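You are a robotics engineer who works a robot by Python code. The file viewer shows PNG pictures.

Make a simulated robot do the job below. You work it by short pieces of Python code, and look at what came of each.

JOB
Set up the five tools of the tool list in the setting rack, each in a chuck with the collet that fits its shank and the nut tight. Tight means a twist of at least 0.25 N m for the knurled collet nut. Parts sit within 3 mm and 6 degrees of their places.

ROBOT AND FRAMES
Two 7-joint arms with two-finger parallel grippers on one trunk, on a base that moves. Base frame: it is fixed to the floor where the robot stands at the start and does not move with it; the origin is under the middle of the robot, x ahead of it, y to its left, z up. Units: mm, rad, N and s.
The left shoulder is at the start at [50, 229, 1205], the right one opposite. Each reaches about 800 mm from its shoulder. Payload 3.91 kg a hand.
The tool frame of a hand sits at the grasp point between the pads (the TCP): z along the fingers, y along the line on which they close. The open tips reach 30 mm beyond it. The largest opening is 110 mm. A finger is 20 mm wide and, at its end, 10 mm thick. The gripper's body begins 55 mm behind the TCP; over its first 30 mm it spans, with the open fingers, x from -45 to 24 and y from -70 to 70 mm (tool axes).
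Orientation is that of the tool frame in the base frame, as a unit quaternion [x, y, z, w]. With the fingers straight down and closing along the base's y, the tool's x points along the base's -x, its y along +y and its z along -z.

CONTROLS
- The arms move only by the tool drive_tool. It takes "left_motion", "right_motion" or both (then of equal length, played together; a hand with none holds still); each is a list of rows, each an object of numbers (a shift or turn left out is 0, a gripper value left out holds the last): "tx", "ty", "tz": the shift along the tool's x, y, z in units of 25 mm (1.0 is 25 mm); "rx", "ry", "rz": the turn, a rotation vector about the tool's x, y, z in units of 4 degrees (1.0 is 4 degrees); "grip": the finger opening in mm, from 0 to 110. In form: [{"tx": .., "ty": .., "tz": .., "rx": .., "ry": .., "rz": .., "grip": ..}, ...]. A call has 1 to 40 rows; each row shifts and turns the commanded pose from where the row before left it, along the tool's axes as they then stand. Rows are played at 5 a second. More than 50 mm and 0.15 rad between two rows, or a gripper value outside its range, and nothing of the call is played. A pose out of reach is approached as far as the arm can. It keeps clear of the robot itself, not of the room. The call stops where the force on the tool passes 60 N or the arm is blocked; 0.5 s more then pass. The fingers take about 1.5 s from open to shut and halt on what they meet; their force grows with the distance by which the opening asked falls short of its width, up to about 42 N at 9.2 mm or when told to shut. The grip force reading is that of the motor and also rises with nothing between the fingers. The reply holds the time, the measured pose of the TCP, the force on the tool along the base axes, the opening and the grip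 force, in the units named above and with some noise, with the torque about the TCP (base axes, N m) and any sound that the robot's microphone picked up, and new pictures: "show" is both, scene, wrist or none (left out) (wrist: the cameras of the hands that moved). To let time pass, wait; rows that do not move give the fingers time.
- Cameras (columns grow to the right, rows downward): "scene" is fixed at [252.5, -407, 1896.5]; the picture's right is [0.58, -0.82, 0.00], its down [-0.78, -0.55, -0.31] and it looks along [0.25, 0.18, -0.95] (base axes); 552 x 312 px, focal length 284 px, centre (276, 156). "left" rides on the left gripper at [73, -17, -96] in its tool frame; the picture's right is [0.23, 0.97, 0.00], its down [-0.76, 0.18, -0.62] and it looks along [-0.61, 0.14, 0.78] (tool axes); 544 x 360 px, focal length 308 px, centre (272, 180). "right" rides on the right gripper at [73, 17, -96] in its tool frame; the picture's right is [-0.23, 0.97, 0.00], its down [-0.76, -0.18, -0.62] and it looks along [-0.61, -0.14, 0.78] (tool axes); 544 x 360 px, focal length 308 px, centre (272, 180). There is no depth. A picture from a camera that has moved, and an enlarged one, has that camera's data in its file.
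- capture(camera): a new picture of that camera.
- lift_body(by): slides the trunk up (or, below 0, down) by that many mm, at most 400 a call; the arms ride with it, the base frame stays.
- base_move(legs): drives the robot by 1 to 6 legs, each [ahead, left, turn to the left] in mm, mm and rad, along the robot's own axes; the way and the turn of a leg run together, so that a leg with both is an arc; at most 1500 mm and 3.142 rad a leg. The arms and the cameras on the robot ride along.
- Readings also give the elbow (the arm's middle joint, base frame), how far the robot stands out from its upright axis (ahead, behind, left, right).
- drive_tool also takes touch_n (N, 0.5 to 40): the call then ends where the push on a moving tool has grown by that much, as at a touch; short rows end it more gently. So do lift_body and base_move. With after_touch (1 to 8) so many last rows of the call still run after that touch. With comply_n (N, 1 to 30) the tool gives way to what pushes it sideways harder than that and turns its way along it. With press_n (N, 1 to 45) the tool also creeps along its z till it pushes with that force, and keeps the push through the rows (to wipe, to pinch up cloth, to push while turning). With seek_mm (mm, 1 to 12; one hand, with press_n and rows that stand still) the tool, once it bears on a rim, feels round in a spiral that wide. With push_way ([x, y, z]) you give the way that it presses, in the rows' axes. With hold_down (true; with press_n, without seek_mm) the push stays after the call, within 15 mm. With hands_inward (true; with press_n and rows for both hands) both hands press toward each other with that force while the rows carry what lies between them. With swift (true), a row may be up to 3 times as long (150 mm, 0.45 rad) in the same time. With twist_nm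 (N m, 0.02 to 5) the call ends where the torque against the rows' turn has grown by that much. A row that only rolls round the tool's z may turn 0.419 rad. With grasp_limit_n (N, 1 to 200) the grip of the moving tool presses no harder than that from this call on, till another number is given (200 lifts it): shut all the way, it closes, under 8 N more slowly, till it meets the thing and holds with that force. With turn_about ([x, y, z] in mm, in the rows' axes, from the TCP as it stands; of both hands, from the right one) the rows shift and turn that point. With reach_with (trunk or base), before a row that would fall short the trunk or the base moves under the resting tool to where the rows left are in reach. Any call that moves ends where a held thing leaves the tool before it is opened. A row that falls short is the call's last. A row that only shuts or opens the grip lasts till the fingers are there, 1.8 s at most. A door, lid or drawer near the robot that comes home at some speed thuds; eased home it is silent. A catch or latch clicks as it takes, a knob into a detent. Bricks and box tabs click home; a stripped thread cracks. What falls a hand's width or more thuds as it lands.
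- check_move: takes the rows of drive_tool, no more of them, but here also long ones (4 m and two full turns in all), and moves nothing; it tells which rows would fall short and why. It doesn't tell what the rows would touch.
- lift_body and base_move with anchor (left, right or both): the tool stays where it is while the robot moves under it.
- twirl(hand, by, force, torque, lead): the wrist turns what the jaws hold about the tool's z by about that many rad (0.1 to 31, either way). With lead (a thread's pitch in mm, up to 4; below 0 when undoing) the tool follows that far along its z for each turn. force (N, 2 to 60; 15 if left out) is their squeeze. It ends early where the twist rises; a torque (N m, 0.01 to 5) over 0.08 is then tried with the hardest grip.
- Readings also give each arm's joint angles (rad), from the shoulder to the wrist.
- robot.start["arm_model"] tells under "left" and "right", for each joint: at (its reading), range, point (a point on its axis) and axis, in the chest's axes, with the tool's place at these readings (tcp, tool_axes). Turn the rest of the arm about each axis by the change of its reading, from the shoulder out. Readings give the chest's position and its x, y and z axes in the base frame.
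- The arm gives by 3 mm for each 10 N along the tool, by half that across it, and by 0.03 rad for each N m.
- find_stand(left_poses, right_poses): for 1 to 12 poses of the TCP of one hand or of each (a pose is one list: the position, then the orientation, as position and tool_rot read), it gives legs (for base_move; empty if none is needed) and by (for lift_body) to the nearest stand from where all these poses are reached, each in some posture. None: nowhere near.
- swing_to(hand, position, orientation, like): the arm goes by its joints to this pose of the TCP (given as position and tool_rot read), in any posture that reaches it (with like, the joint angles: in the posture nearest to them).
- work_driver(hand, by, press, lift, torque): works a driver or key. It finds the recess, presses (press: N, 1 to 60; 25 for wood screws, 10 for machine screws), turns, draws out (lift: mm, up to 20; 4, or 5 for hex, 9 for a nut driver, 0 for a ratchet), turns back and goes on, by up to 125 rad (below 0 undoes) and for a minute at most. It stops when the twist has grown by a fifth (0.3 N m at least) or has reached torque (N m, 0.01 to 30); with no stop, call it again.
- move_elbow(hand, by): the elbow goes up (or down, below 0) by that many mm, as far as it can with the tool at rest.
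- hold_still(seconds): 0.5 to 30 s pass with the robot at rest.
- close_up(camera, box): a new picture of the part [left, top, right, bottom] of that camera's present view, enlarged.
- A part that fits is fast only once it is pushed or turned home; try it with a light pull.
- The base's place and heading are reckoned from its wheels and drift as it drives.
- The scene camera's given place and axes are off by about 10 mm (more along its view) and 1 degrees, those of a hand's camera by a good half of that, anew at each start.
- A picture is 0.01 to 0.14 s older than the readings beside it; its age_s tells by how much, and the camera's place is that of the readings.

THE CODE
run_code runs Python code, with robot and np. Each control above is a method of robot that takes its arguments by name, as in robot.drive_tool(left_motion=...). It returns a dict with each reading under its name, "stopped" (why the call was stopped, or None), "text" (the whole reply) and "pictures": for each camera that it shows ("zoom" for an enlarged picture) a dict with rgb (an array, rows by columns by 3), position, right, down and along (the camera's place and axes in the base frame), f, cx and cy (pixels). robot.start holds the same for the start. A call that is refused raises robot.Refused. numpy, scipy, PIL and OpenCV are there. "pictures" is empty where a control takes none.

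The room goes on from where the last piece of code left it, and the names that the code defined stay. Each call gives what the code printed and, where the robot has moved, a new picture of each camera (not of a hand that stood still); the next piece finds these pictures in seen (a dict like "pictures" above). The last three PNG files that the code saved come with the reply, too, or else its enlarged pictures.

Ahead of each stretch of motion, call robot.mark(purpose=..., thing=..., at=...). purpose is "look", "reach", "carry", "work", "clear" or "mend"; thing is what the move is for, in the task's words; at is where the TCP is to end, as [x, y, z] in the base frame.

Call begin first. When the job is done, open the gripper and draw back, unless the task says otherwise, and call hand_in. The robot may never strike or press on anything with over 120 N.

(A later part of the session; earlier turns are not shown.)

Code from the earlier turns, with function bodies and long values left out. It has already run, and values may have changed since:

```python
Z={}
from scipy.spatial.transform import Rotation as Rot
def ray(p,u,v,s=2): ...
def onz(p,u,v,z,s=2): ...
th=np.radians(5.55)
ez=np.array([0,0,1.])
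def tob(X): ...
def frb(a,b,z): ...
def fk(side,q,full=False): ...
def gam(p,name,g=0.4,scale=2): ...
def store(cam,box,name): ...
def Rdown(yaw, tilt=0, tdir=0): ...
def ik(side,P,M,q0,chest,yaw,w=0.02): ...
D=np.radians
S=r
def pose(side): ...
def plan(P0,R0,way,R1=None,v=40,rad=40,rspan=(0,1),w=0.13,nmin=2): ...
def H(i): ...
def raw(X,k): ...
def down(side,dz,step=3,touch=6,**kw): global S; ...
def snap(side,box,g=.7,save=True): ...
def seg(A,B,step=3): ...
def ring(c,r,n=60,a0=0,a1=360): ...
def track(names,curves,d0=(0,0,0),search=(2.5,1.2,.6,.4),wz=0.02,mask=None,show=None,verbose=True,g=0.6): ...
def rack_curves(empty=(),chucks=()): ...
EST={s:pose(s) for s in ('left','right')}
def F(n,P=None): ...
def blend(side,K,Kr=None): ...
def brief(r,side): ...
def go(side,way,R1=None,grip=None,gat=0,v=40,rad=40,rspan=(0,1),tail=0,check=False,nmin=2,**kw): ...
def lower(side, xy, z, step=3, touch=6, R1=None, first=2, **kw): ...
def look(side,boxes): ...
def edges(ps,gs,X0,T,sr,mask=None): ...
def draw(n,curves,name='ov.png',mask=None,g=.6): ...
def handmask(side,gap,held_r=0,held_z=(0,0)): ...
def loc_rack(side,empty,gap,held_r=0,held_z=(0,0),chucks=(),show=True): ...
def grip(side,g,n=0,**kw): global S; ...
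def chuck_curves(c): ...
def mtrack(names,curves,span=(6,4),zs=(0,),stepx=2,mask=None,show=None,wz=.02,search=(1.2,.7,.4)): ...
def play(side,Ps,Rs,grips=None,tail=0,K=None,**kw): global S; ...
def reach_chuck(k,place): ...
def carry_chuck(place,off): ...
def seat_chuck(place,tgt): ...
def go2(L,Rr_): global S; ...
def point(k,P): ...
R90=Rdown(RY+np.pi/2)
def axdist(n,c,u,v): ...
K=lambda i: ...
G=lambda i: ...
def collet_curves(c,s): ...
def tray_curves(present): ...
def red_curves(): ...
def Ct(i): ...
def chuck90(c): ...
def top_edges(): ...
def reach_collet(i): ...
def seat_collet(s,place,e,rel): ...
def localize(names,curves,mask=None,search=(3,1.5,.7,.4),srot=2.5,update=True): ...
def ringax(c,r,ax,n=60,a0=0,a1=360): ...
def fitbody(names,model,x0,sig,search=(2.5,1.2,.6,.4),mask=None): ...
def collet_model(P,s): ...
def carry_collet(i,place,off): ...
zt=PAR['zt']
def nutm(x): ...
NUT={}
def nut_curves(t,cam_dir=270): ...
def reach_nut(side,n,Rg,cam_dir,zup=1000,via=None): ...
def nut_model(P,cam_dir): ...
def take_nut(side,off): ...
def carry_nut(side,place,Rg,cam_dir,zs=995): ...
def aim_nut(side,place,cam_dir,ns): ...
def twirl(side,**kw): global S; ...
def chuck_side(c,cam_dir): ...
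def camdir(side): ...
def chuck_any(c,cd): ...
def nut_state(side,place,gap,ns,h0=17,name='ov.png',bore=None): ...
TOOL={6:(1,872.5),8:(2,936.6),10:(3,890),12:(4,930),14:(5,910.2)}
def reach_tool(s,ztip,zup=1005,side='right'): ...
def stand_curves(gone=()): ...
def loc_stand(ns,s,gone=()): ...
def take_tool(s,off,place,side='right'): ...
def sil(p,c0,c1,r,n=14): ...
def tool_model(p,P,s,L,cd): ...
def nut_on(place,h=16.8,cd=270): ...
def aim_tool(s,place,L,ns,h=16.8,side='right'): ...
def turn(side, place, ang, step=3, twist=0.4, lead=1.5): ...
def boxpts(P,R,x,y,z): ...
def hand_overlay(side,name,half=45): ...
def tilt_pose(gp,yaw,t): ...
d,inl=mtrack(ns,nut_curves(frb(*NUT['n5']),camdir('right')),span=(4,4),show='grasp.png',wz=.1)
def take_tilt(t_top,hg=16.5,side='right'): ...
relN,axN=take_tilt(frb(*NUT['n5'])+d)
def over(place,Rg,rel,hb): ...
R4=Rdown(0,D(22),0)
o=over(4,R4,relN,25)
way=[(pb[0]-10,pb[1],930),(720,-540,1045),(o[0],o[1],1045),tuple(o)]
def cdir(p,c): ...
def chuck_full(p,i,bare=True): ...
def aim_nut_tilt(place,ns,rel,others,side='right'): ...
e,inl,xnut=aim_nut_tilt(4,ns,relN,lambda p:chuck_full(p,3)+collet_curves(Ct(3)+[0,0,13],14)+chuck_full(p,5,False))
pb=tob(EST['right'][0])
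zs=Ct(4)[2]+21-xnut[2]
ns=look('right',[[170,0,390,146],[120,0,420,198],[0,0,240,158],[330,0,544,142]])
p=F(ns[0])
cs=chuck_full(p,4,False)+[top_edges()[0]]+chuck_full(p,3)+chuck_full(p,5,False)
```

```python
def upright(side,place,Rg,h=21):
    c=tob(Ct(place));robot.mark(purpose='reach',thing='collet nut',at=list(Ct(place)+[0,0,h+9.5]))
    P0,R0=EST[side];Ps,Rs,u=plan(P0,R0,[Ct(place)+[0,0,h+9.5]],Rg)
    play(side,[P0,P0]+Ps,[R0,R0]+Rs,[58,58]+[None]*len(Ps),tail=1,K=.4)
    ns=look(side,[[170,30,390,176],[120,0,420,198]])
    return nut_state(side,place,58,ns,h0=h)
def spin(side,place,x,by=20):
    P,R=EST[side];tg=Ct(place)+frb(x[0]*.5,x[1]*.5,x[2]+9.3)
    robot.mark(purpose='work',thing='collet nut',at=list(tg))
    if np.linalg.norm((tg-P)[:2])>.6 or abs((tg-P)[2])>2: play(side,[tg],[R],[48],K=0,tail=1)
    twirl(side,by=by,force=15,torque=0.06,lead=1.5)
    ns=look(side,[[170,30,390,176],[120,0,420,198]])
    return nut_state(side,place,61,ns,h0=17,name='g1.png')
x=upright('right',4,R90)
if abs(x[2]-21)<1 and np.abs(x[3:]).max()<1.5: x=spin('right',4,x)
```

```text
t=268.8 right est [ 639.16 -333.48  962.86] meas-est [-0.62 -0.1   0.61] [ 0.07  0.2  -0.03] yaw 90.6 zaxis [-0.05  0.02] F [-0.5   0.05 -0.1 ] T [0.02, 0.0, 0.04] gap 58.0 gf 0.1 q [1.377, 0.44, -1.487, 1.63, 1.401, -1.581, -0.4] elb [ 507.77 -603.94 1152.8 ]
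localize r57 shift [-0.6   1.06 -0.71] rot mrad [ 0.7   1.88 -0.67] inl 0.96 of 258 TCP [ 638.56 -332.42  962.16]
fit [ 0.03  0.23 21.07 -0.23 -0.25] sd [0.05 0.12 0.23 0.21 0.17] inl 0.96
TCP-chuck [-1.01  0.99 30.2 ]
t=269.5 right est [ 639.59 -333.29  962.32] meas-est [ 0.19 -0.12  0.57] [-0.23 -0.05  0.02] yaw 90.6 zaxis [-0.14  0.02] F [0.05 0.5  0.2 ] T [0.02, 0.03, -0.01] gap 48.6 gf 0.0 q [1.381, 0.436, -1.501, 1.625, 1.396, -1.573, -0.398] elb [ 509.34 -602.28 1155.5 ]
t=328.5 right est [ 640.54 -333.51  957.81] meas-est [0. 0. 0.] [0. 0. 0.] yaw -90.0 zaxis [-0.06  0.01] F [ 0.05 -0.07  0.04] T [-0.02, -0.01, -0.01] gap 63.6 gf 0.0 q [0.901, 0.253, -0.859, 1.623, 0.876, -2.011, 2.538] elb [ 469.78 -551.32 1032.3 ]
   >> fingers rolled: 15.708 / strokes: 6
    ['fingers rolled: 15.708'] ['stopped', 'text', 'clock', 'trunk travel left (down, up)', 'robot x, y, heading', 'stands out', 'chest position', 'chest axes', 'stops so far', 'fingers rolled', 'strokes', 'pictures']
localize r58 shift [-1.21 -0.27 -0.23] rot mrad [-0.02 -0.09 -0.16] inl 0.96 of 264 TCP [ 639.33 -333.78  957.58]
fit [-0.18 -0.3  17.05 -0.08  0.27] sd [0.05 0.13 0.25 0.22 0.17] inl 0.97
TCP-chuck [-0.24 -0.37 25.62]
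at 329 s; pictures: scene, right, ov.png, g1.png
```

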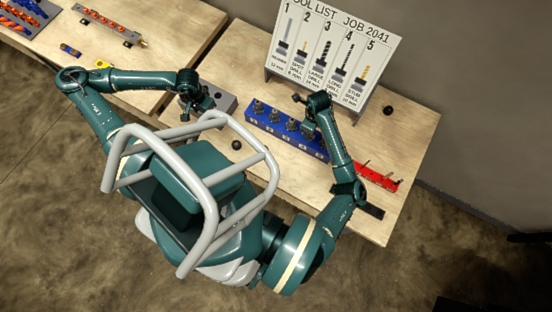

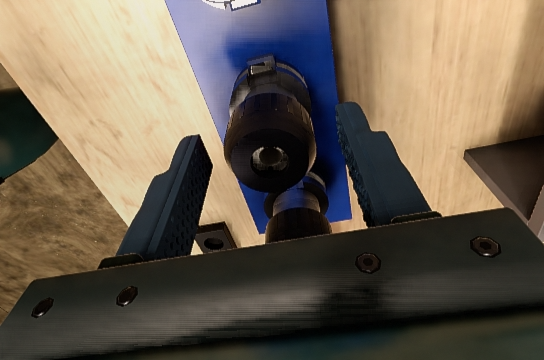

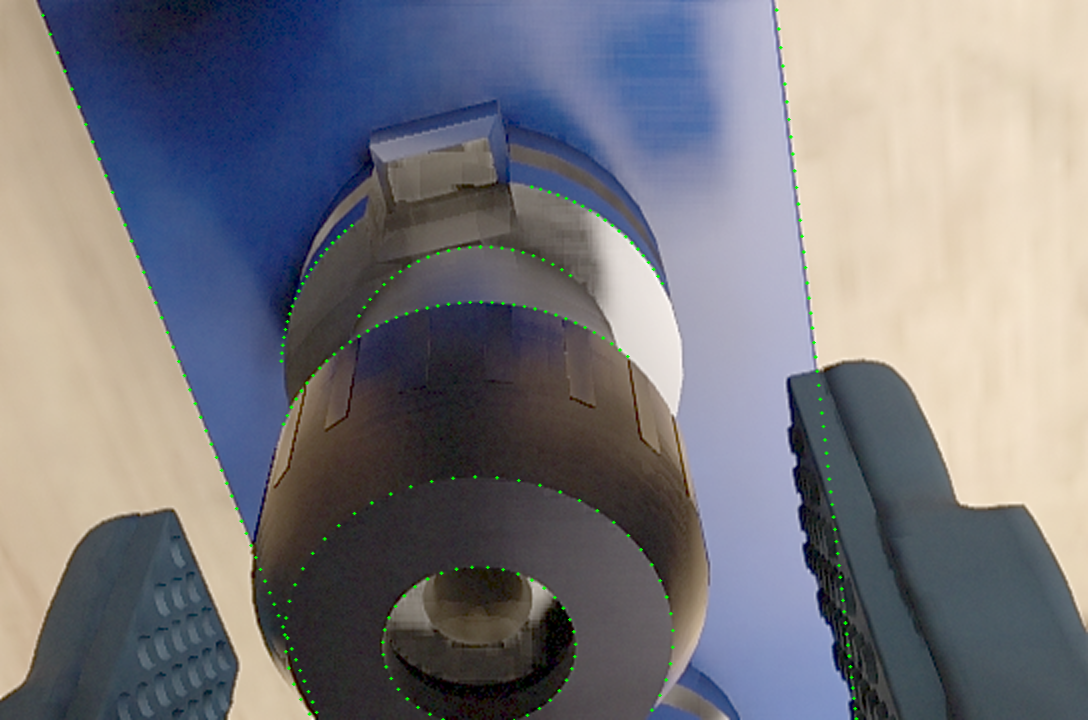

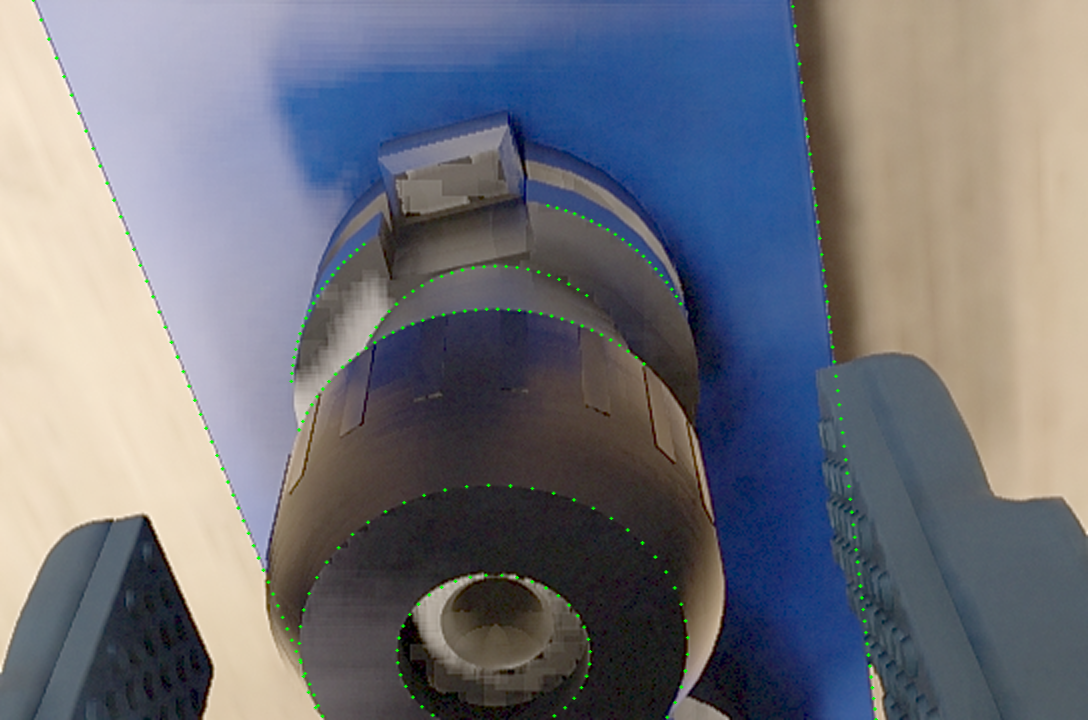

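```python
def roll(side,place,ang,z=None,g=None,stepdeg=20,K=.3):
    # free roll about the chuck's axis, clockwise from above positive; ends centred on the axis
    P,R=EST[side];n=max(2,int(np.ceil(abs(ang)/stepdeg))+1);C_=Ct(place);tg=np.r_[C_[:2],P[2] if z is None else z]
    k=np.arange(n)+.5;sp=np.minimum(1,np.minimum(k,n-k));u=np.cumsum(sp)/sp.sum()
    rows=[];q=P;Ps=[];Rs=[]
    for x in u:
        Rs.append(R@Rot.from_rotvec([0,0,np.radians(ang)*x]).as_matrix());Ps.append(P)
    S_=play(side,Ps,Rs,[g]*n,K=K)
    return S_
robot.mark(purpose='work',thing='collet nut',at=list(EST['right'][0]))
roll('right',4,-180,g=50,K=0)
P,R=EST['right'];tg=Ct(4)+[0,0,26.2]
play('right',[tg],[R],[0],K=0,tail=3)
a,T_=turn('right',4,175,step=6,twist=0.06)
```

```text
t=330.9 right est [ 639.33 -333.78  957.58] meas-est [-0.96 -0.22  0.07] [-0.01  0.07  0.17] yaw 90.0 zaxis [-0.08  0.  ] F [0.13 0.29 0.6 ] T [-0.02, 0.02, -0.02] gap 49.6 gf 0.0 q [1.274, 0.428, -1.379, 1.621, 1.307, -1.648, -0.415] elb [ 506.71 -599.32 1132.3 ]
t=332.7 right est [ 639.57 -333.41  958.16] meas-est [-0.8  -0.24 -0.69] [-0.01  0.02  0.08] yaw 90.0 zaxis [-0.08  0.  ] F [-0.37 -0.46 -0.01] T [0.02, -0.07, -0.01] gap 41.0 gf 41.6 q [1.272, 0.428, -1.379, 1.621, 1.306, -1.648, -0.415] elb [ 497.65 -599.54 1133.  ]
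t=340.3 right est [ 639.54 -334.64  955.43] meas-est [0. 0. 0.] [0. 0. 0.] yaw -84.7 zaxis [-0.13 -0.  ] F [-0.91 -0.01  0.6 ] T [-0.04, -0.07, 0.0] gap 41.0 gf 41.5 q [1.112, 0.379, -1.161, 1.62, 1.148, -1.801, 2.581] elb [ 489.92 -587.03 1084.2 ]
   >> stopped in row 30 (right hand): the torque grew by the amount asked; the commanded pose is now the measured one
turned 174.8 deg, twist about the axis -0.00
at 340 s; pictures: scene, right
```

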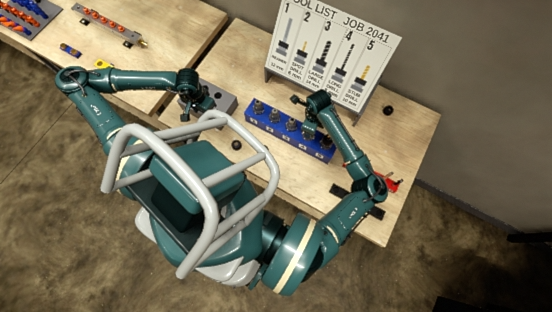

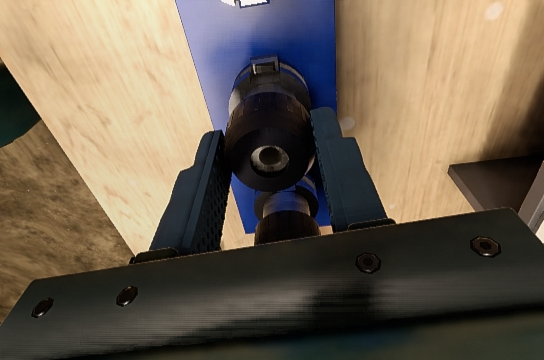

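```python
Ls=F('s_list');bl=onz(Ls,222,369,zt);br=onz(Ls,612,563,zt);print(tob(bl),tob(br))
print('side leg',tob(onz(F('s_nuts2'),98,285,zt)),tob(onz(F('s_nuts2'),80,275,zt)))
# board plane from its left edge, then its right corners
n=(br-bl)/np.linalg.norm(br-bl);E=[]
for u,v in [(217,298),(293,0)]:
    o,d=ray(Ls,u,v);E.append(o+d*((bl-o)@n)/(d@n))
nb=np.cross(E[1]-E[0],n);print([tob(x) for x in E])
for u,v in [(828,167),(637,502)]:
    o,d=ray(Ls,u,v);print('board right',tob(o+d*((E[0]-o)@nb)/(d@nb)))
print('n4 seen from hand', tob(onz(F('r55'),162,193,zt+26,1)),NUT['n4'])
Pst,R45=tilt_pose(frb(915,-573,935),3,45);print(tob(Pst))
pb=tob(EST['right'][0])
way=[(pb[0],pb[1],1052),(700,-510,1052),(800,-578,1000),tuple(tob(Pst))]
go('right',way,R45,rad=[25,60,50],rspan=(.22,.9),check=True)
```

```text
[802.15 -42.77 800.58] [ 808.13 -472.59  800.58]
side leg [ 806.63 -476.23  800.58] [ 806.99 -466.56  800.58]
[array([799.24, -42.82, 921.19]), array([ 929.8 ,  -41.  , 1141.97])]
board right [ 957.07 -459.02 1178.25]
board right [ 805.54 -461.91  921.99]
n4 seen from hand [ 899.36 -547.28  826.58] [ 946.16 -570.59  826.29]
[ 900.88 -573.74  949.14]
22 every row is in reach
at 340 s; pictures: scene
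```

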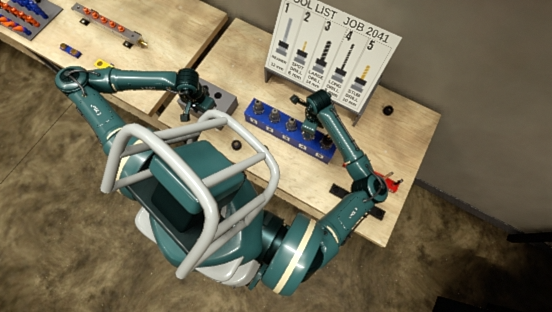

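```python
robot.mark(purpose='clear',thing='collet nut',at=list(frb(pb[0],pb[1],1040)))
grip('right',62)
robot.mark(purpose='reach',thing='collet nut',at=list(Pst))
go('right',way,R45,grip=64,gat=.3,rad=[25,60,50],rspan=(.22,.9),v=34,tail=1)
def arm_pts(side,r):
    pts=fk(side,r[side+'_joint angles'],True)[2];A=np.array(r['chest axes']).T
    return np.array([tob(A@p+r['chest position']) for p in pts])
def segdist(A,B,X):
    t=np.clip((X-A)@(B-A)/((B-A)@(B-A)),0,1);return np.linalg.norm(A+t*(B-A)-X)
pts=arm_pts('right',S);print(pts[[1,3,5]])
for dz in (0,95):
    print(dz,[round(segdist(pts[3]-[0,0,dz],pts[5]-[0,0,dz],np.r_[tob(G(i))[:2],z+2])) for i,z in TOOL.values()])
```

```text
t=341.5 right est [ 639.54 -334.64  955.43] meas-est [1.17 0.65 1.23] [-0.02  0.01  0.01] yaw -84.7 zaxis [-0.13 -0.  ] F [ 0.01  0.06 -0.45] T [0.03, 0.04, -0.01] gap 62.3 gf 0.0 q [1.112, 0.379, -1.161, 1.62, 1.148, -1.799, 2.581] elb [ 489.92 -587.03 1084.2 ]
t=346.3 right est [ 901.37 -572.9   949.95] meas-est [0.4  0.68 0.66] [-0.14  0.01  0.06] yaw 3.0 zaxis [40.45  2.08] F [-0.34  0.64  0.1 ] T [-0.02, 0.0, -0.02] gap 63.8 gf 0.1 q [1.3, 0.602, -1.48, 0.906, 1.127, -0.639, 0.426] elb [ 479.86 -648.15 1143.9 ]
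[[ 223.75 -488.73 1211.2 ]
 [ 481.3  -647.96 1141.6 ]
 [ 767.82 -578.04 1083.13]]
0 [239, 169, 213, 184, 220]
95 [154, 80, 120, 99, 143]
at 346 s; pictures: scene, right
```

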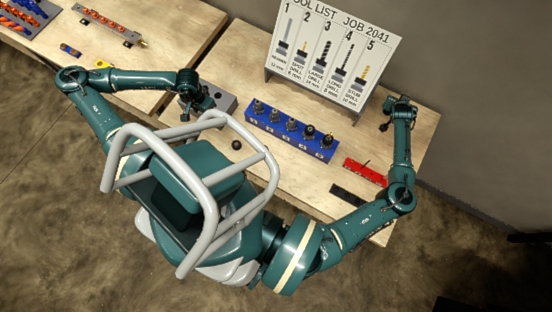

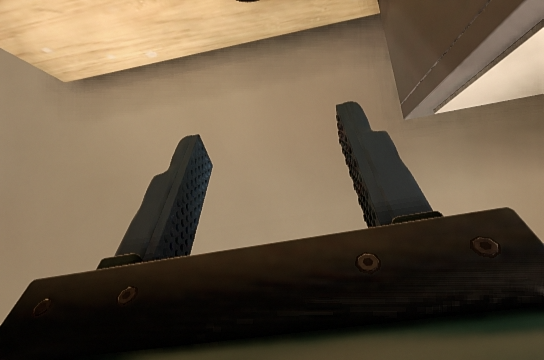

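```python
robot.mark(purpose='reach',thing='collet nut',at=list(EST['right'][0]-[0,0,95]))
S=robot.lift_body(by=-95,anchor='left',touch_n=10)
EST['right']=pose('right');EST['left']=pose('left');brief(S,'right');brief(S,'left');print(S['chest position'],S['stands out'],S['robot x, y, heading'])
pts=arm_pts('right',S);print(pts[[1,3,5]],[round(segdist(pts[3],pts[5],np.r_[tob(G(i))[:2],z+2])) for i,z in TOOL.values()])
ns=look('right',[[170,30,390,176]])
def nut_side(p,t):
    cd=cdir(p,t);return [ring(t,16.94,40,cd+95,cd+265),ring(t-[0,0,25.8],21.02,40,cd-65,cd+65)]+sil(p,t-[0,0,24],t-[0,0,10],21.1,10)
t4=frb(*NUT['n4']);cs=nut_side(F(ns[0]),t4)
d,inl=mtrack(ns,cs,span=(4,4),zs=(-2,0,2),show='grasp.png',wz=.05)
```

```text
t=352.8 right est [ 901.57 -572.5   856.9 ] meas-est [0. 0. 0.] [0. 0. 0.] yaw 3.2 zaxis [40.49  2.05] F [0.41 0.06 0.1 ] T [0.03, -0.02, -0.01] gap 63.8 gf 0.0 q [1.318, 0.604, -1.515, 0.911, 1.143, -0.628, 0.44] elb [ 480.62 -645.51 1049.2 ]
t=352.8 left est [485.94  20.23 997.4 ] meas-est [0. 0. 0.] [0. 0. 0.] yaw 1.1 zaxis [ 0.09 -0.06] F [0.01 0.1  0.7 ] T [0.03, 0.01, -0.03] gap 59.6 gf 0.0 q [1.693, 1.325, -1.419, 2.339, -1.36, 1.742, -2.089] elb [ 314.21  264.05 1129.2 ]
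[198.2, -242.0, 1117.1] [758.0, 295.0, 587.0, 447.0] [197.4, -241.2, 0.099]
[[ 223.82 -489.04 1117.11]
 [ 482.14 -648.76 1051.57]
 [ 767.84 -577.5   990.76]] [157, 83, 124, 102, 145]
track [-1.44  0.54  1.93] sd [0.22 0.04 0.07] inl 0.99 of 100
at 353 s; pictures: scene, right, grasp.png
```

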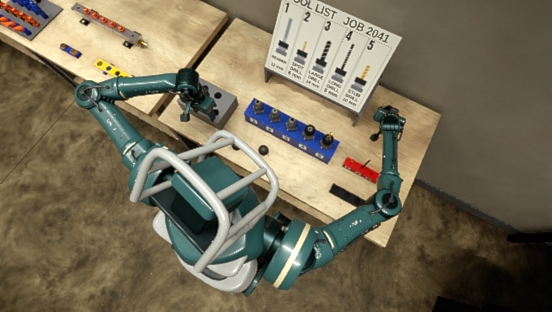

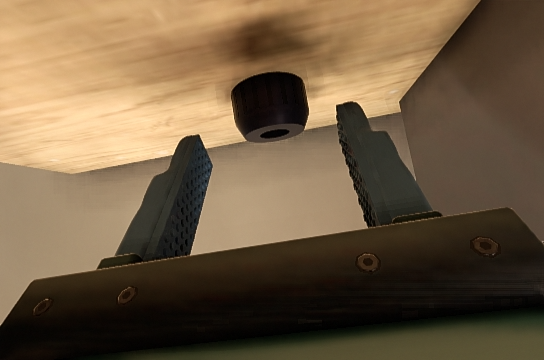

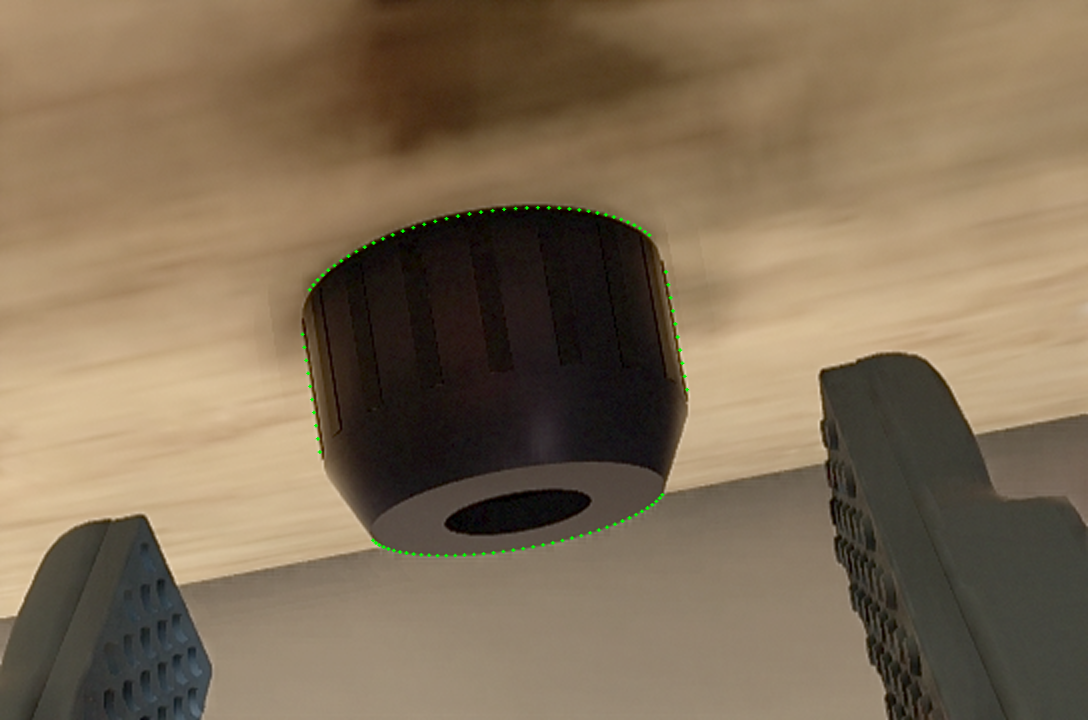

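```python
t4=frb(*NUT['n4'])+d;P,R=EST['right'];Pg=t4+[0,0,-25.8+18]-20*R45[:,2];print(tob(Pg))
q,e=ik('right',Pg,R45,np.array(S['right_joint angles']),np.array(S['chest position']),th)
pts=fk('right',q,True)[2]+tob(np.array(S['chest position']));print(q,e,pts[[3,5]],[round(segdist(pts[3],pts[5],np.r_[tob(G(i))[:2],z+2])) for i,z in TOOL.values()])
go('right',[tuple(tob(Pg))],R45,v=8,check=True)
robot.mark(purpose='reach',thing='collet nut',at=list(Pg))
go('right',[tuple(tob(Pg))],R45,v=6,touch_n=5)
pts=arm_pts('right',S);print(pts[[1,3,5]],[round(segdist(pts[3],pts[5],np.r_[tob(G(i))[:2],z+2])) for i,z in TOOL.values()])
ns=look('right',[[170,50,390,196]])
cs=nut_side(F(ns[0]),t4)+[ring(t4,8.44,40)]
d2,inl=track(ns,cs,show='grasp.png',wz=.05);print(tob(t4+d2-EST['right'][0]))
```

```text
[ 930.6  -570.79  834.56]
[ 1.28  0.42 -1.43  0.55  1.31 -0.57  0.14] 6.671338973609649e-06 [[ 503.89 -596.4  1035.87]
 [ 796.42 -577.82  968.89]] [139, 65, 114, 105, 152]
7 every row is in reach
t=355.1 right est [ 930.54 -570.79  834.31] meas-est [-0.37 -0.05 -1.38] [0.16 0.2  0.08] yaw 3.0 zaxis [40.43  2.17] F [-0.15 -0.49  0.1 ] T [0.01, 0.0, 0.03] gap 63.8 gf 0.1 q [1.279, 0.408, -1.431, 0.536, 1.33, -0.574, 0.126] elb [ 504.37 -592.36 1036.8 ]
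[[ 223.92 -489.05 1117.1 ]
 [ 504.8  -593.96 1035.66]
 [ 797.16 -576.75  967.65]] [138, 64, 114, 105, 153]
track [ 0.89 -0.07  0.4 ] sd [0.15 0.03 0.04] inl 0.90 of 140
[15.08  0.68 -5.7 ]
at 355 s; pictures: scene, right, grasp.png
```

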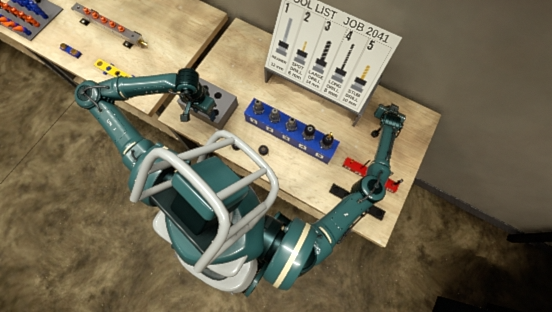

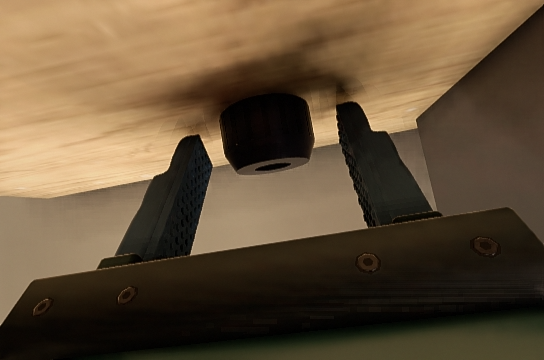

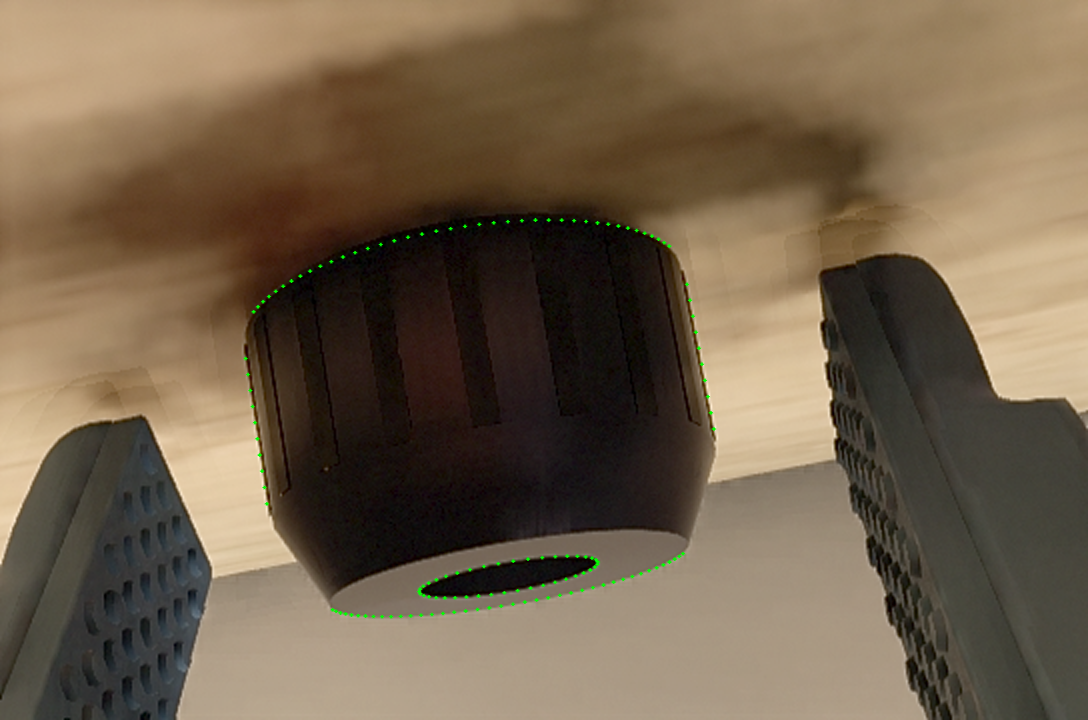

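```python
relN,axN=take_tilt(t4+d2,hg=17.5)
R3=Rdown(D(8),D(45),D(8));o=over(3,R3,relN,25);print(o)
robot.mark(purpose='carry',thing='collet nut',at=list(frb(*over(3,R3,relN,-4.7))))
S=robot.lift_body(by=90,anchor='left')
EST['right']=pose('right');EST['left']=pose('left');brief(S,'right');print(S['chest position'])
pb=tob(EST['right'][0])
way=[(800,-578,1020),(690,-500,1048),(o[0],o[1],1048),tuple(o)]
go('right',way,R3,rad=[50,60,30],rspan=(.3,.9),v=38,check=True)
if 38<S['right_finger_gap']<43:
    go('right',way,R3,rad=[50,60,30],rspan=(.3,.9),v=38,tail=1)
    ns=look('right',[[170,0,390,146],[120,0,420,198],[0,0,240,158],[330,0,544,142]])
    gam(Z[ns[1]],'g1.png',.5)
```

```text
move [ 0.97 -0.08  0.15]
t=356.6 right est [ 931.5  -570.87  834.47] meas-est [-0.15  1.24 -1.47] [0.25 0.25 0.17] yaw 3.1 zaxis [40.38  2.24] F [-0.26  0.33  0.04] T [0.0, -0.03, -0.02] gap 40.7 gf 42.0 q [1.279, 0.401, -1.426, 0.522, 1.337, -0.574, 0.11] elb [ 505.2  -588.02 1032.8 ]
[ 624.77 -260.4   988.6 ]
t=358.6 right est [ 931.84 -569.96  921.65] meas-est [0. 0. 0.] [0. 0. 0.] yaw 3.2 zaxis [40.23  2.4 ] F [ 0.3  -0.03 -0.6 ] T [0.01, 0.01, 0.0] gap 40.7 gf 42.0 q [1.292, 0.407, -1.454, 0.531, 1.356, -0.574, 0.119] elb [ 505.11 -594.14 1127.6 ]
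[198.5, -241.4, 1201.2]
18 every row is in reach
t=362.5 right est [ 625.28 -259.88  988.53] meas-est [ 0.41  0.42 -0.05] [ 0.01 -0.18 -0.04] yaw 8.0 zaxis [40.21  5.61] F [ 0.15  0.49 -1.5 ] T [0.01, 0.07, 0.01] gap 40.7 gf 42.0 q [1.351, 0.349, -1.644, 2.047, 0.531, -1.546, 1.597] elb [ 515.22 -576.93 1136.9 ]
at 363 s; pictures: scene, right, g1.png
```

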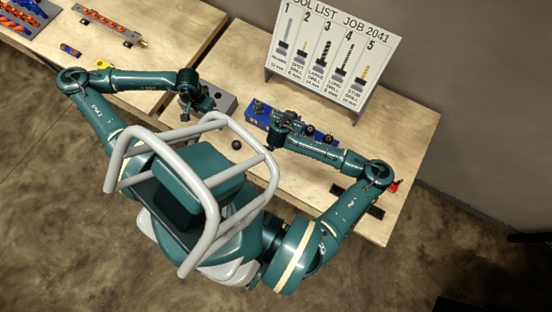

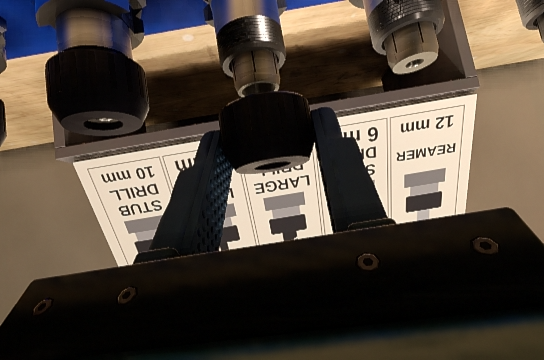

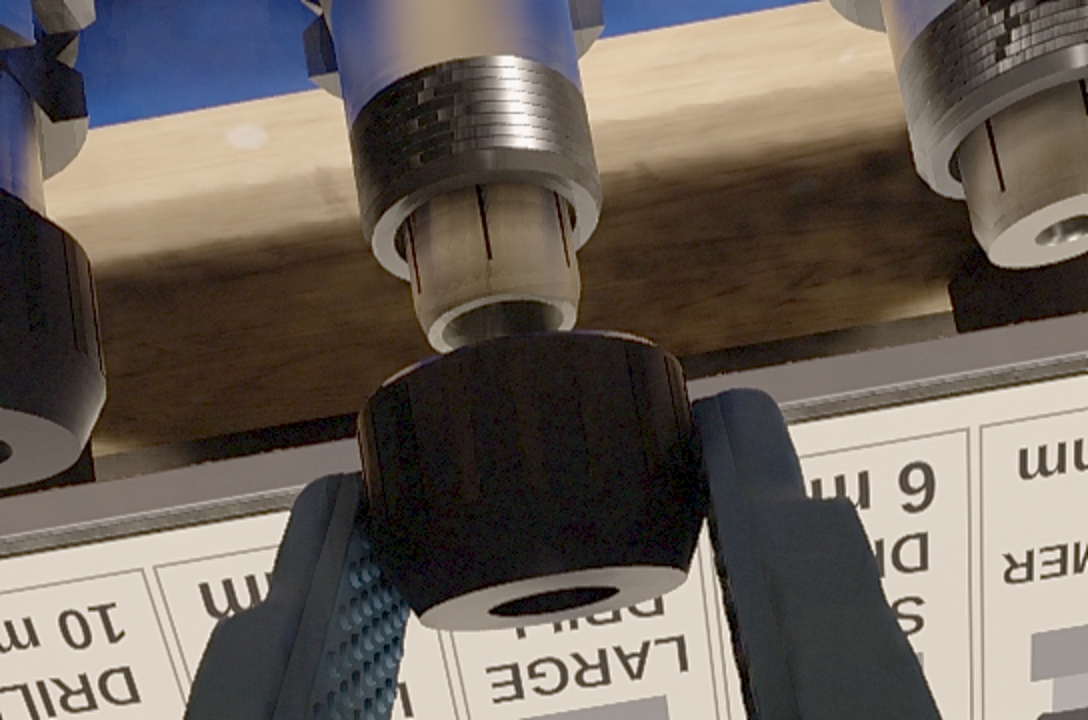

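```python
def chuck_prof(p,i,kind,s=None):
    c=Ct(i);cd=cdir(p,c)
    cs=sil(p,c-[0,0,29],c-[0,0,16],16,12)
    if kind=='bare': cs+=sil(p,c-[0,0,14],c-[0,0,2],16,10)+[ring(c,12.15,24,cd-70,cd+70)]+collet_curves(c+[0,0,13],s)
    else: cs+=nut_side(p,c+[0,0,16.7])
    return cs
def aim_nut_side(place,ns,rel,cs,side='right'):
    def mk(p_,X):
        m=handmask(side,41)(p_,X);o=p_['position'];P_,R_=EST[side];tn_=P_+R_@rel
        for t in np.linspace(.3,.99,60):
            Q=o+t*(X-o);m|=(np.hypot(*(Q-tn_)[:,:2].T)<22)&(Q[:,2]<tn_[2])&(Q[:,2]>tn_[2]-27)
        return m
    inl=localize(ns,cs,mk,search=(2.5,1.2,.6,.4),srot=1.5)
    P,R=EST[side];p=F(ns[0])
    store(side,[190,70,350,195],ns[0][:-1]+'n');pn=F(ns[0][:-1]+'n');cd=cdir(p,P+R@rel)
    def m(x):
        c=P+frb(*x[:3]);ax=frb(np.radians(x[3]),np.radians(x[4]),1);ax/=np.linalg.norm(ax)
        return [ringax(c,16.94,ax),ringax(c,8.44,ax,40),ringax(c-ax*25.8,21.02,ax,40,cd-60,cd+60)]+sil(pn,c-ax*24,c-ax*11,21.1,10)
    x0=np.r_[tob(R@rel),0,0]
    x,inl2=fitbody([ns[0][:-1]+'n'],m,x0,[.5,.5,.5,1,1],search=(1.5,.8,.4));print('expected',x0)
    draw(ns[1],m(x)+cs,g=.5)
    cb=P+frb(*x[:3])-frb(np.radians(x[3]),np.radians(x[4]),0)*22
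    e=tob(Ct(place)-cb);print('nut->chuck',e)
    return e,min(inl,inl2),x
p=F(ns[0])
e,inl,xnut=aim_nut_side(3,ns,relN,chuck_prof(p,3,'bare',14)+chuck_prof(p,2,'bare',6)+chuck_prof(p,4,'nut')+[top_edges()[0]])
```

```text
localize r61 shift [-1.57  0.45 -0.23] rot mrad [ 0.95 -1.5  -0.41] inl 0.80 of 952 TCP [ 623.7  -259.43  988.3 ]
fit [13.55  2.03 -5.97 -0.53  0.04] sd [0.18 0.05 0.05 0.15 0.15] inl 0.95
expected [14.02  1.97 -5.79  0.    0.  ]
nut->chuck [  1.32  -1.01 -50.37]
at 363 s; pictures: ov.png
```

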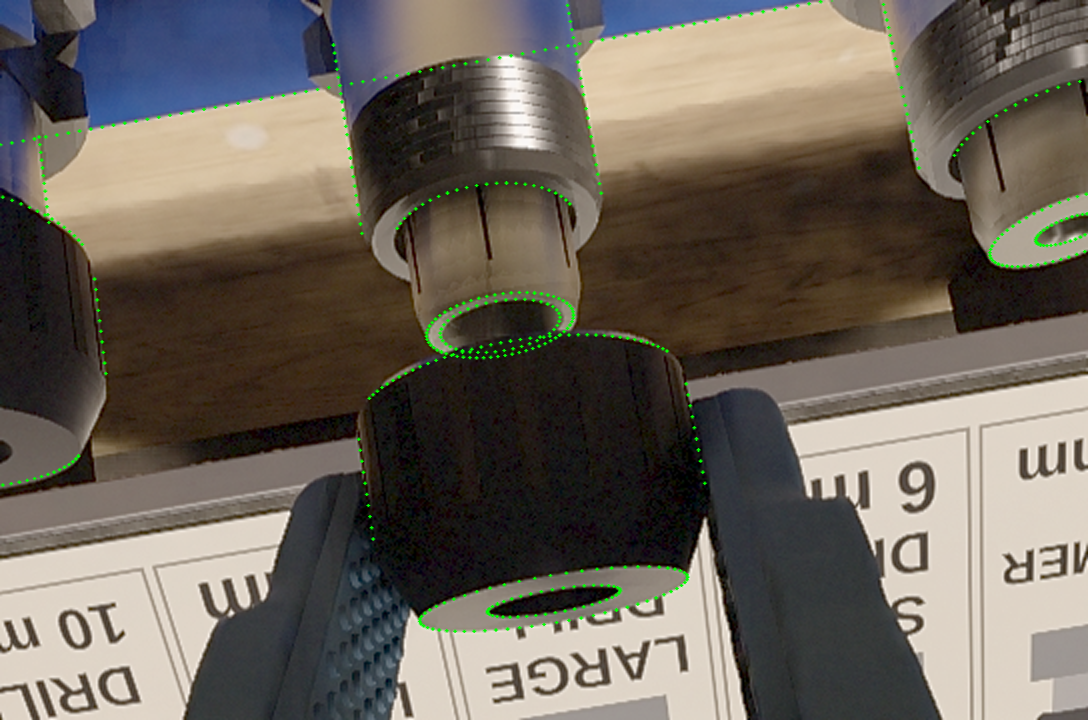

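```python
pb=tob(EST['right'][0]);zs=Ct(3)[2]+21-xnut[2]
lower('right',pb[:2]+e[:2]-[.15,0],zs-4.5,step=3,touch=5)
ns=look('right',[[170,0,390,146],[120,0,420,198],[0,0,240,158],[330,0,544,142]])
p=F(ns[0]);cs=chuck_full(p,3,False)+[top_edges()[0]]+chuck_prof(p,2,'bare',6)+chuck_prof(p,4,'nut')
localize(ns,cs,handmask('right',41,22,(0,45)),srot=1.5)
print('nut top over chuck',EST['right'][0][2]+xnut[2]-Ct(3)[2]);gam(Z[ns[1]],'g1.png',.5)
```

```text
t=365.3 right est [ 626.39 -260.96  965.09] meas-est [0. 0. 0.] [0. 0. 0.] yaw 7.9 zaxis [40.18  5.6 ] F [-0.3   0.03  0.6 ] T [0.0, 0.02, -0.01] gap 40.7 gf 41.8 q [1.306, 0.354, -1.674, 2.025, 0.473, -1.513, 1.604] elb [ 512.85 -575.5  1123.8 ]
   >> stopped in row 11 (right hand): the force on the tool changed by as much as was asked; the commanded pose now lies on the row's line, as far along as the tool got
localize r62 shift [ 0.24 -0.18  0.08] rot mrad [ 0.19  1.48 -0.66] inl 0.69 of 849 TCP [ 625.11 -260.62  965.17]
nut top over chuck 27.239076445686123
at 365 s; pictures: scene, right, g1.png
```

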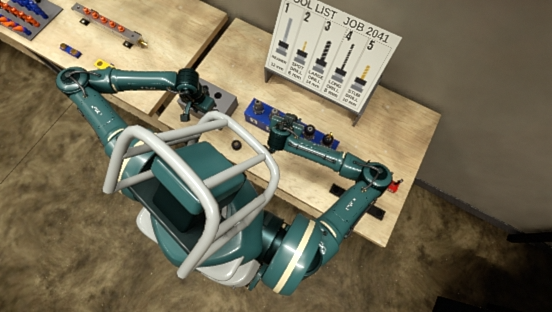

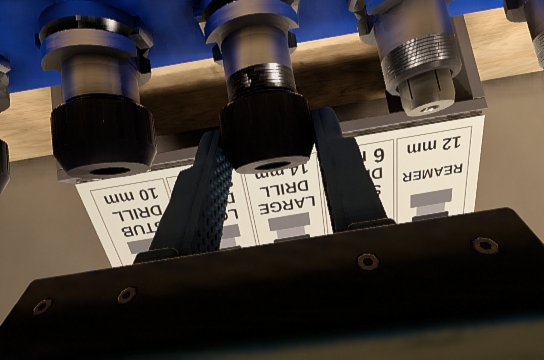

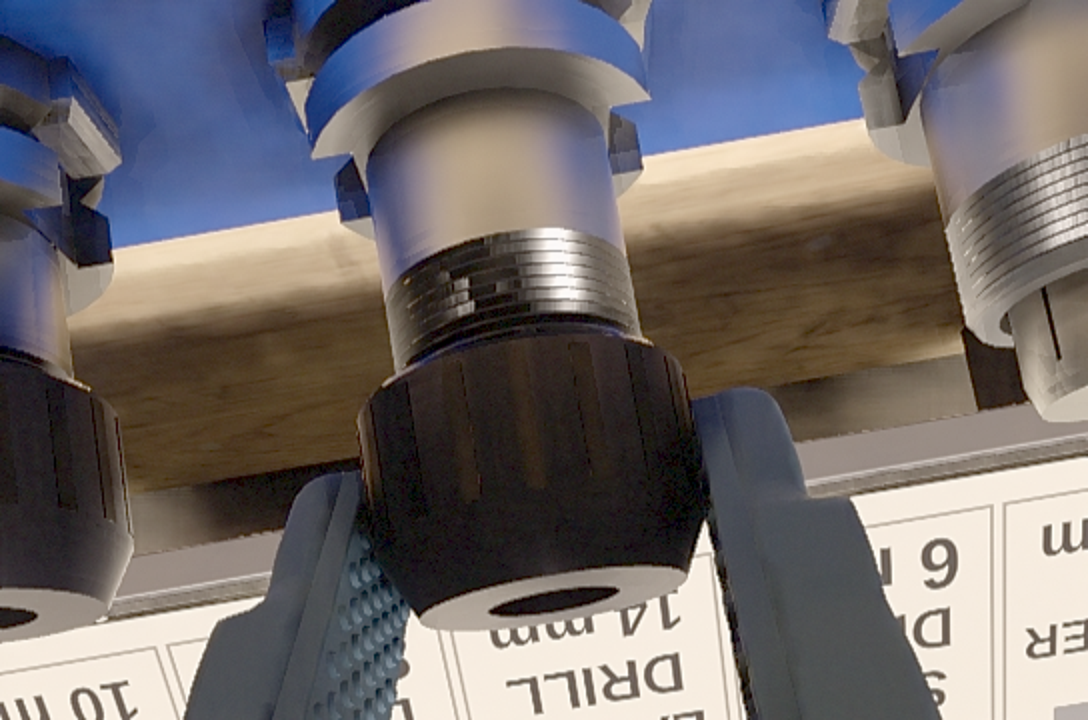

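```python
k_=ns[0][:-1];store('right',[195,0,335,110],k_+'e');store('right',[195,70,335,185],k_+'f')
pe=F(k_+'e');pf=F(k_+'f');c3=Ct(3);cd=cdir(pe,c3)
def cm(x):
    c=c3+frb(*x[:3]);return sil(pe,c-[0,0,29],c-[0,0,17],x[3],14)+chuck_any(c,cd)
xc,_=fitbody([k_+'e'],cm,[0,0,0,16],[2,2,2,.05],search=(1.2,.6,.3))
P,R=EST['right']
def nm(x):
    c=P+frb(*x[:3]);ax=frb(np.radians(x[3]),np.radians(x[4]),1);ax/=np.linalg.norm(ax)
    return [ringax(c,16.94,ax),ringax(c,8.44,ax,40)]+sil(pf,c-ax*24,c-ax*11,21.1,10)
xx,_=fitbody([k_+'f'],nm,xnut,[2,2,2,1,1],search=(1.2,.6,.3))
print('nut-chuck',tob(P+frb(*xx[:3])-c3-frb(*xc[:3])))
draw(k_+'e',cm(xc)+nm(xx),'g1.png',g=.45);draw(k_+'f',cm(xc)+nm(xx),'g2.png',g=.4)
print(tob(pose('right')[0]-P))
```

```text
fit [ 0.3   0.53 -1.21 15.98] sd [0.43 0.04 0.31 0.04] inl 1.00
fit [13.85  2.04 -6.02 -0.46 -0.07] sd [0.35 0.05 0.06 0.14 0.14] inl 0.96
nut-chuck [-0.11 -0.68 28.41]
[ 1.27 -0.34 -0.08]
at 365 s; pictures: g1.png, g2.png
```

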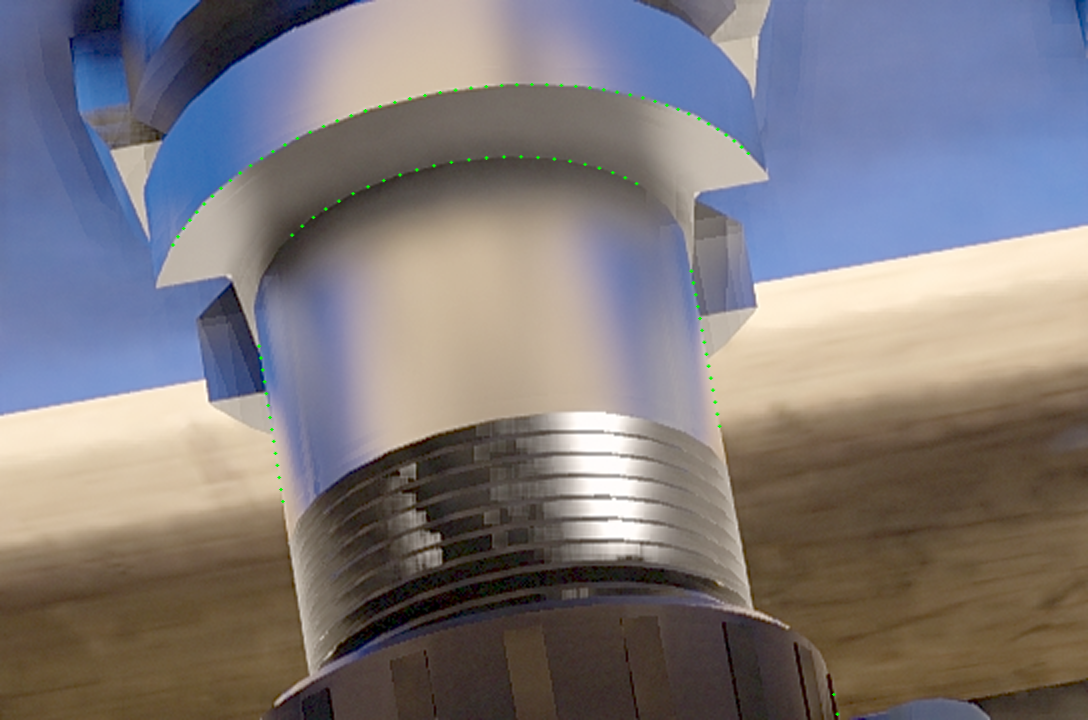

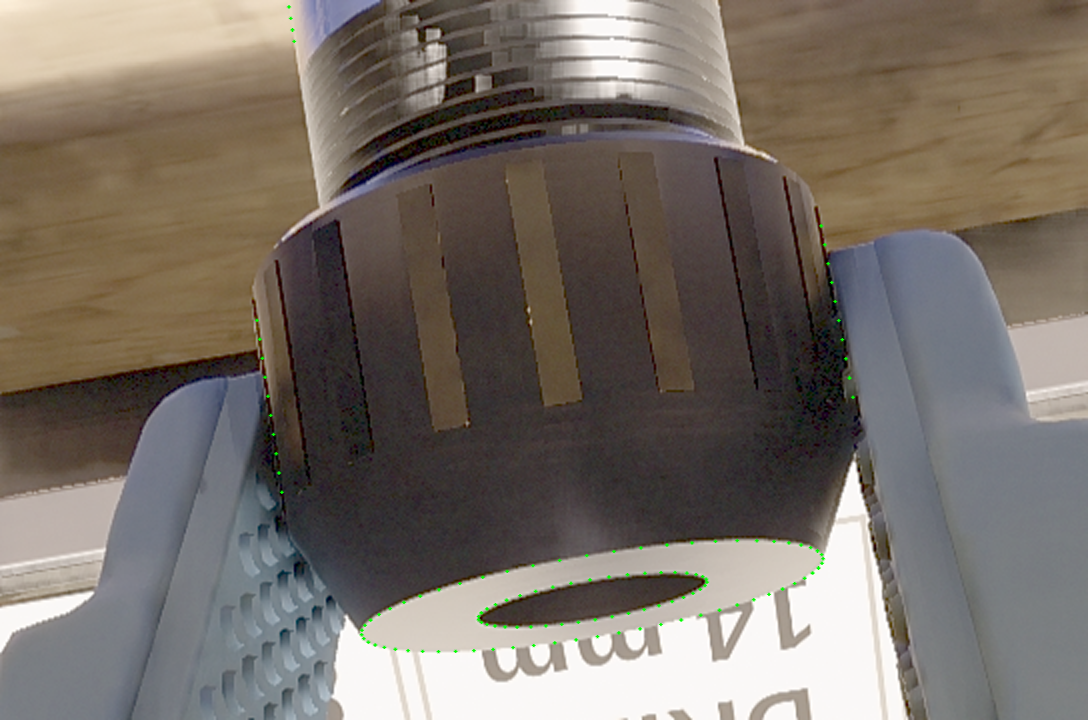

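```python
pb=tob(EST['right'][0]);P,R=EST['right']
robot.mark(purpose='carry',thing='collet nut',at=list(P-[0,0,7]))
Ps=[P+frb(0.1,0.7,0.3)]+[P+frb(0.1,0.7,-1.5*i) for i in range(1,8)]
play('right',Ps,[R]*len(Ps),touch_n=5)
ns=look('right',[[195,0,335,110],[120,0,420,198],[195,70,335,185]])
pe=F(ns[0]);xc,_=fitbody(ns[:1],cm,[0,0,0,16],[2,2,2,.05],search=(2,1.2,.6,.3))
print('nut-chuck',tob(EST['right'][0]+frb(*xx[:3])-c3-frb(*xc[:3])));draw(ns[1],cm(xc),'g1.png',g=.45)
```

```text
t=367.3 right est [ 625.39 -260.55  959.84] meas-est [0. 0. 0.] [0. 0. 0.] yaw 8.0 zaxis [40.15  5.73] F [0.24 0.38 0.8 ] T [-0.03, 0.09, 0.01] gap 40.7 gf 41.5 q [1.293, 0.353, -1.679, 2.016, 0.461, -1.506, 1.606] elb [ 509.04 -576.43 1121.7 ]
   >> stopped in row 8 (right hand): the force on the tool changed by as much as was asked; the commanded pose now lies on the row's line, as far along as the tool got
fit [ 1.01 -0.09 -0.85 15.98] sd [0.44 0.03 0.29 0.04] inl 1.00
nut-chuck [-0.54  0.01 22.72]
at 367 s; pictures: scene, right, g1.png
```

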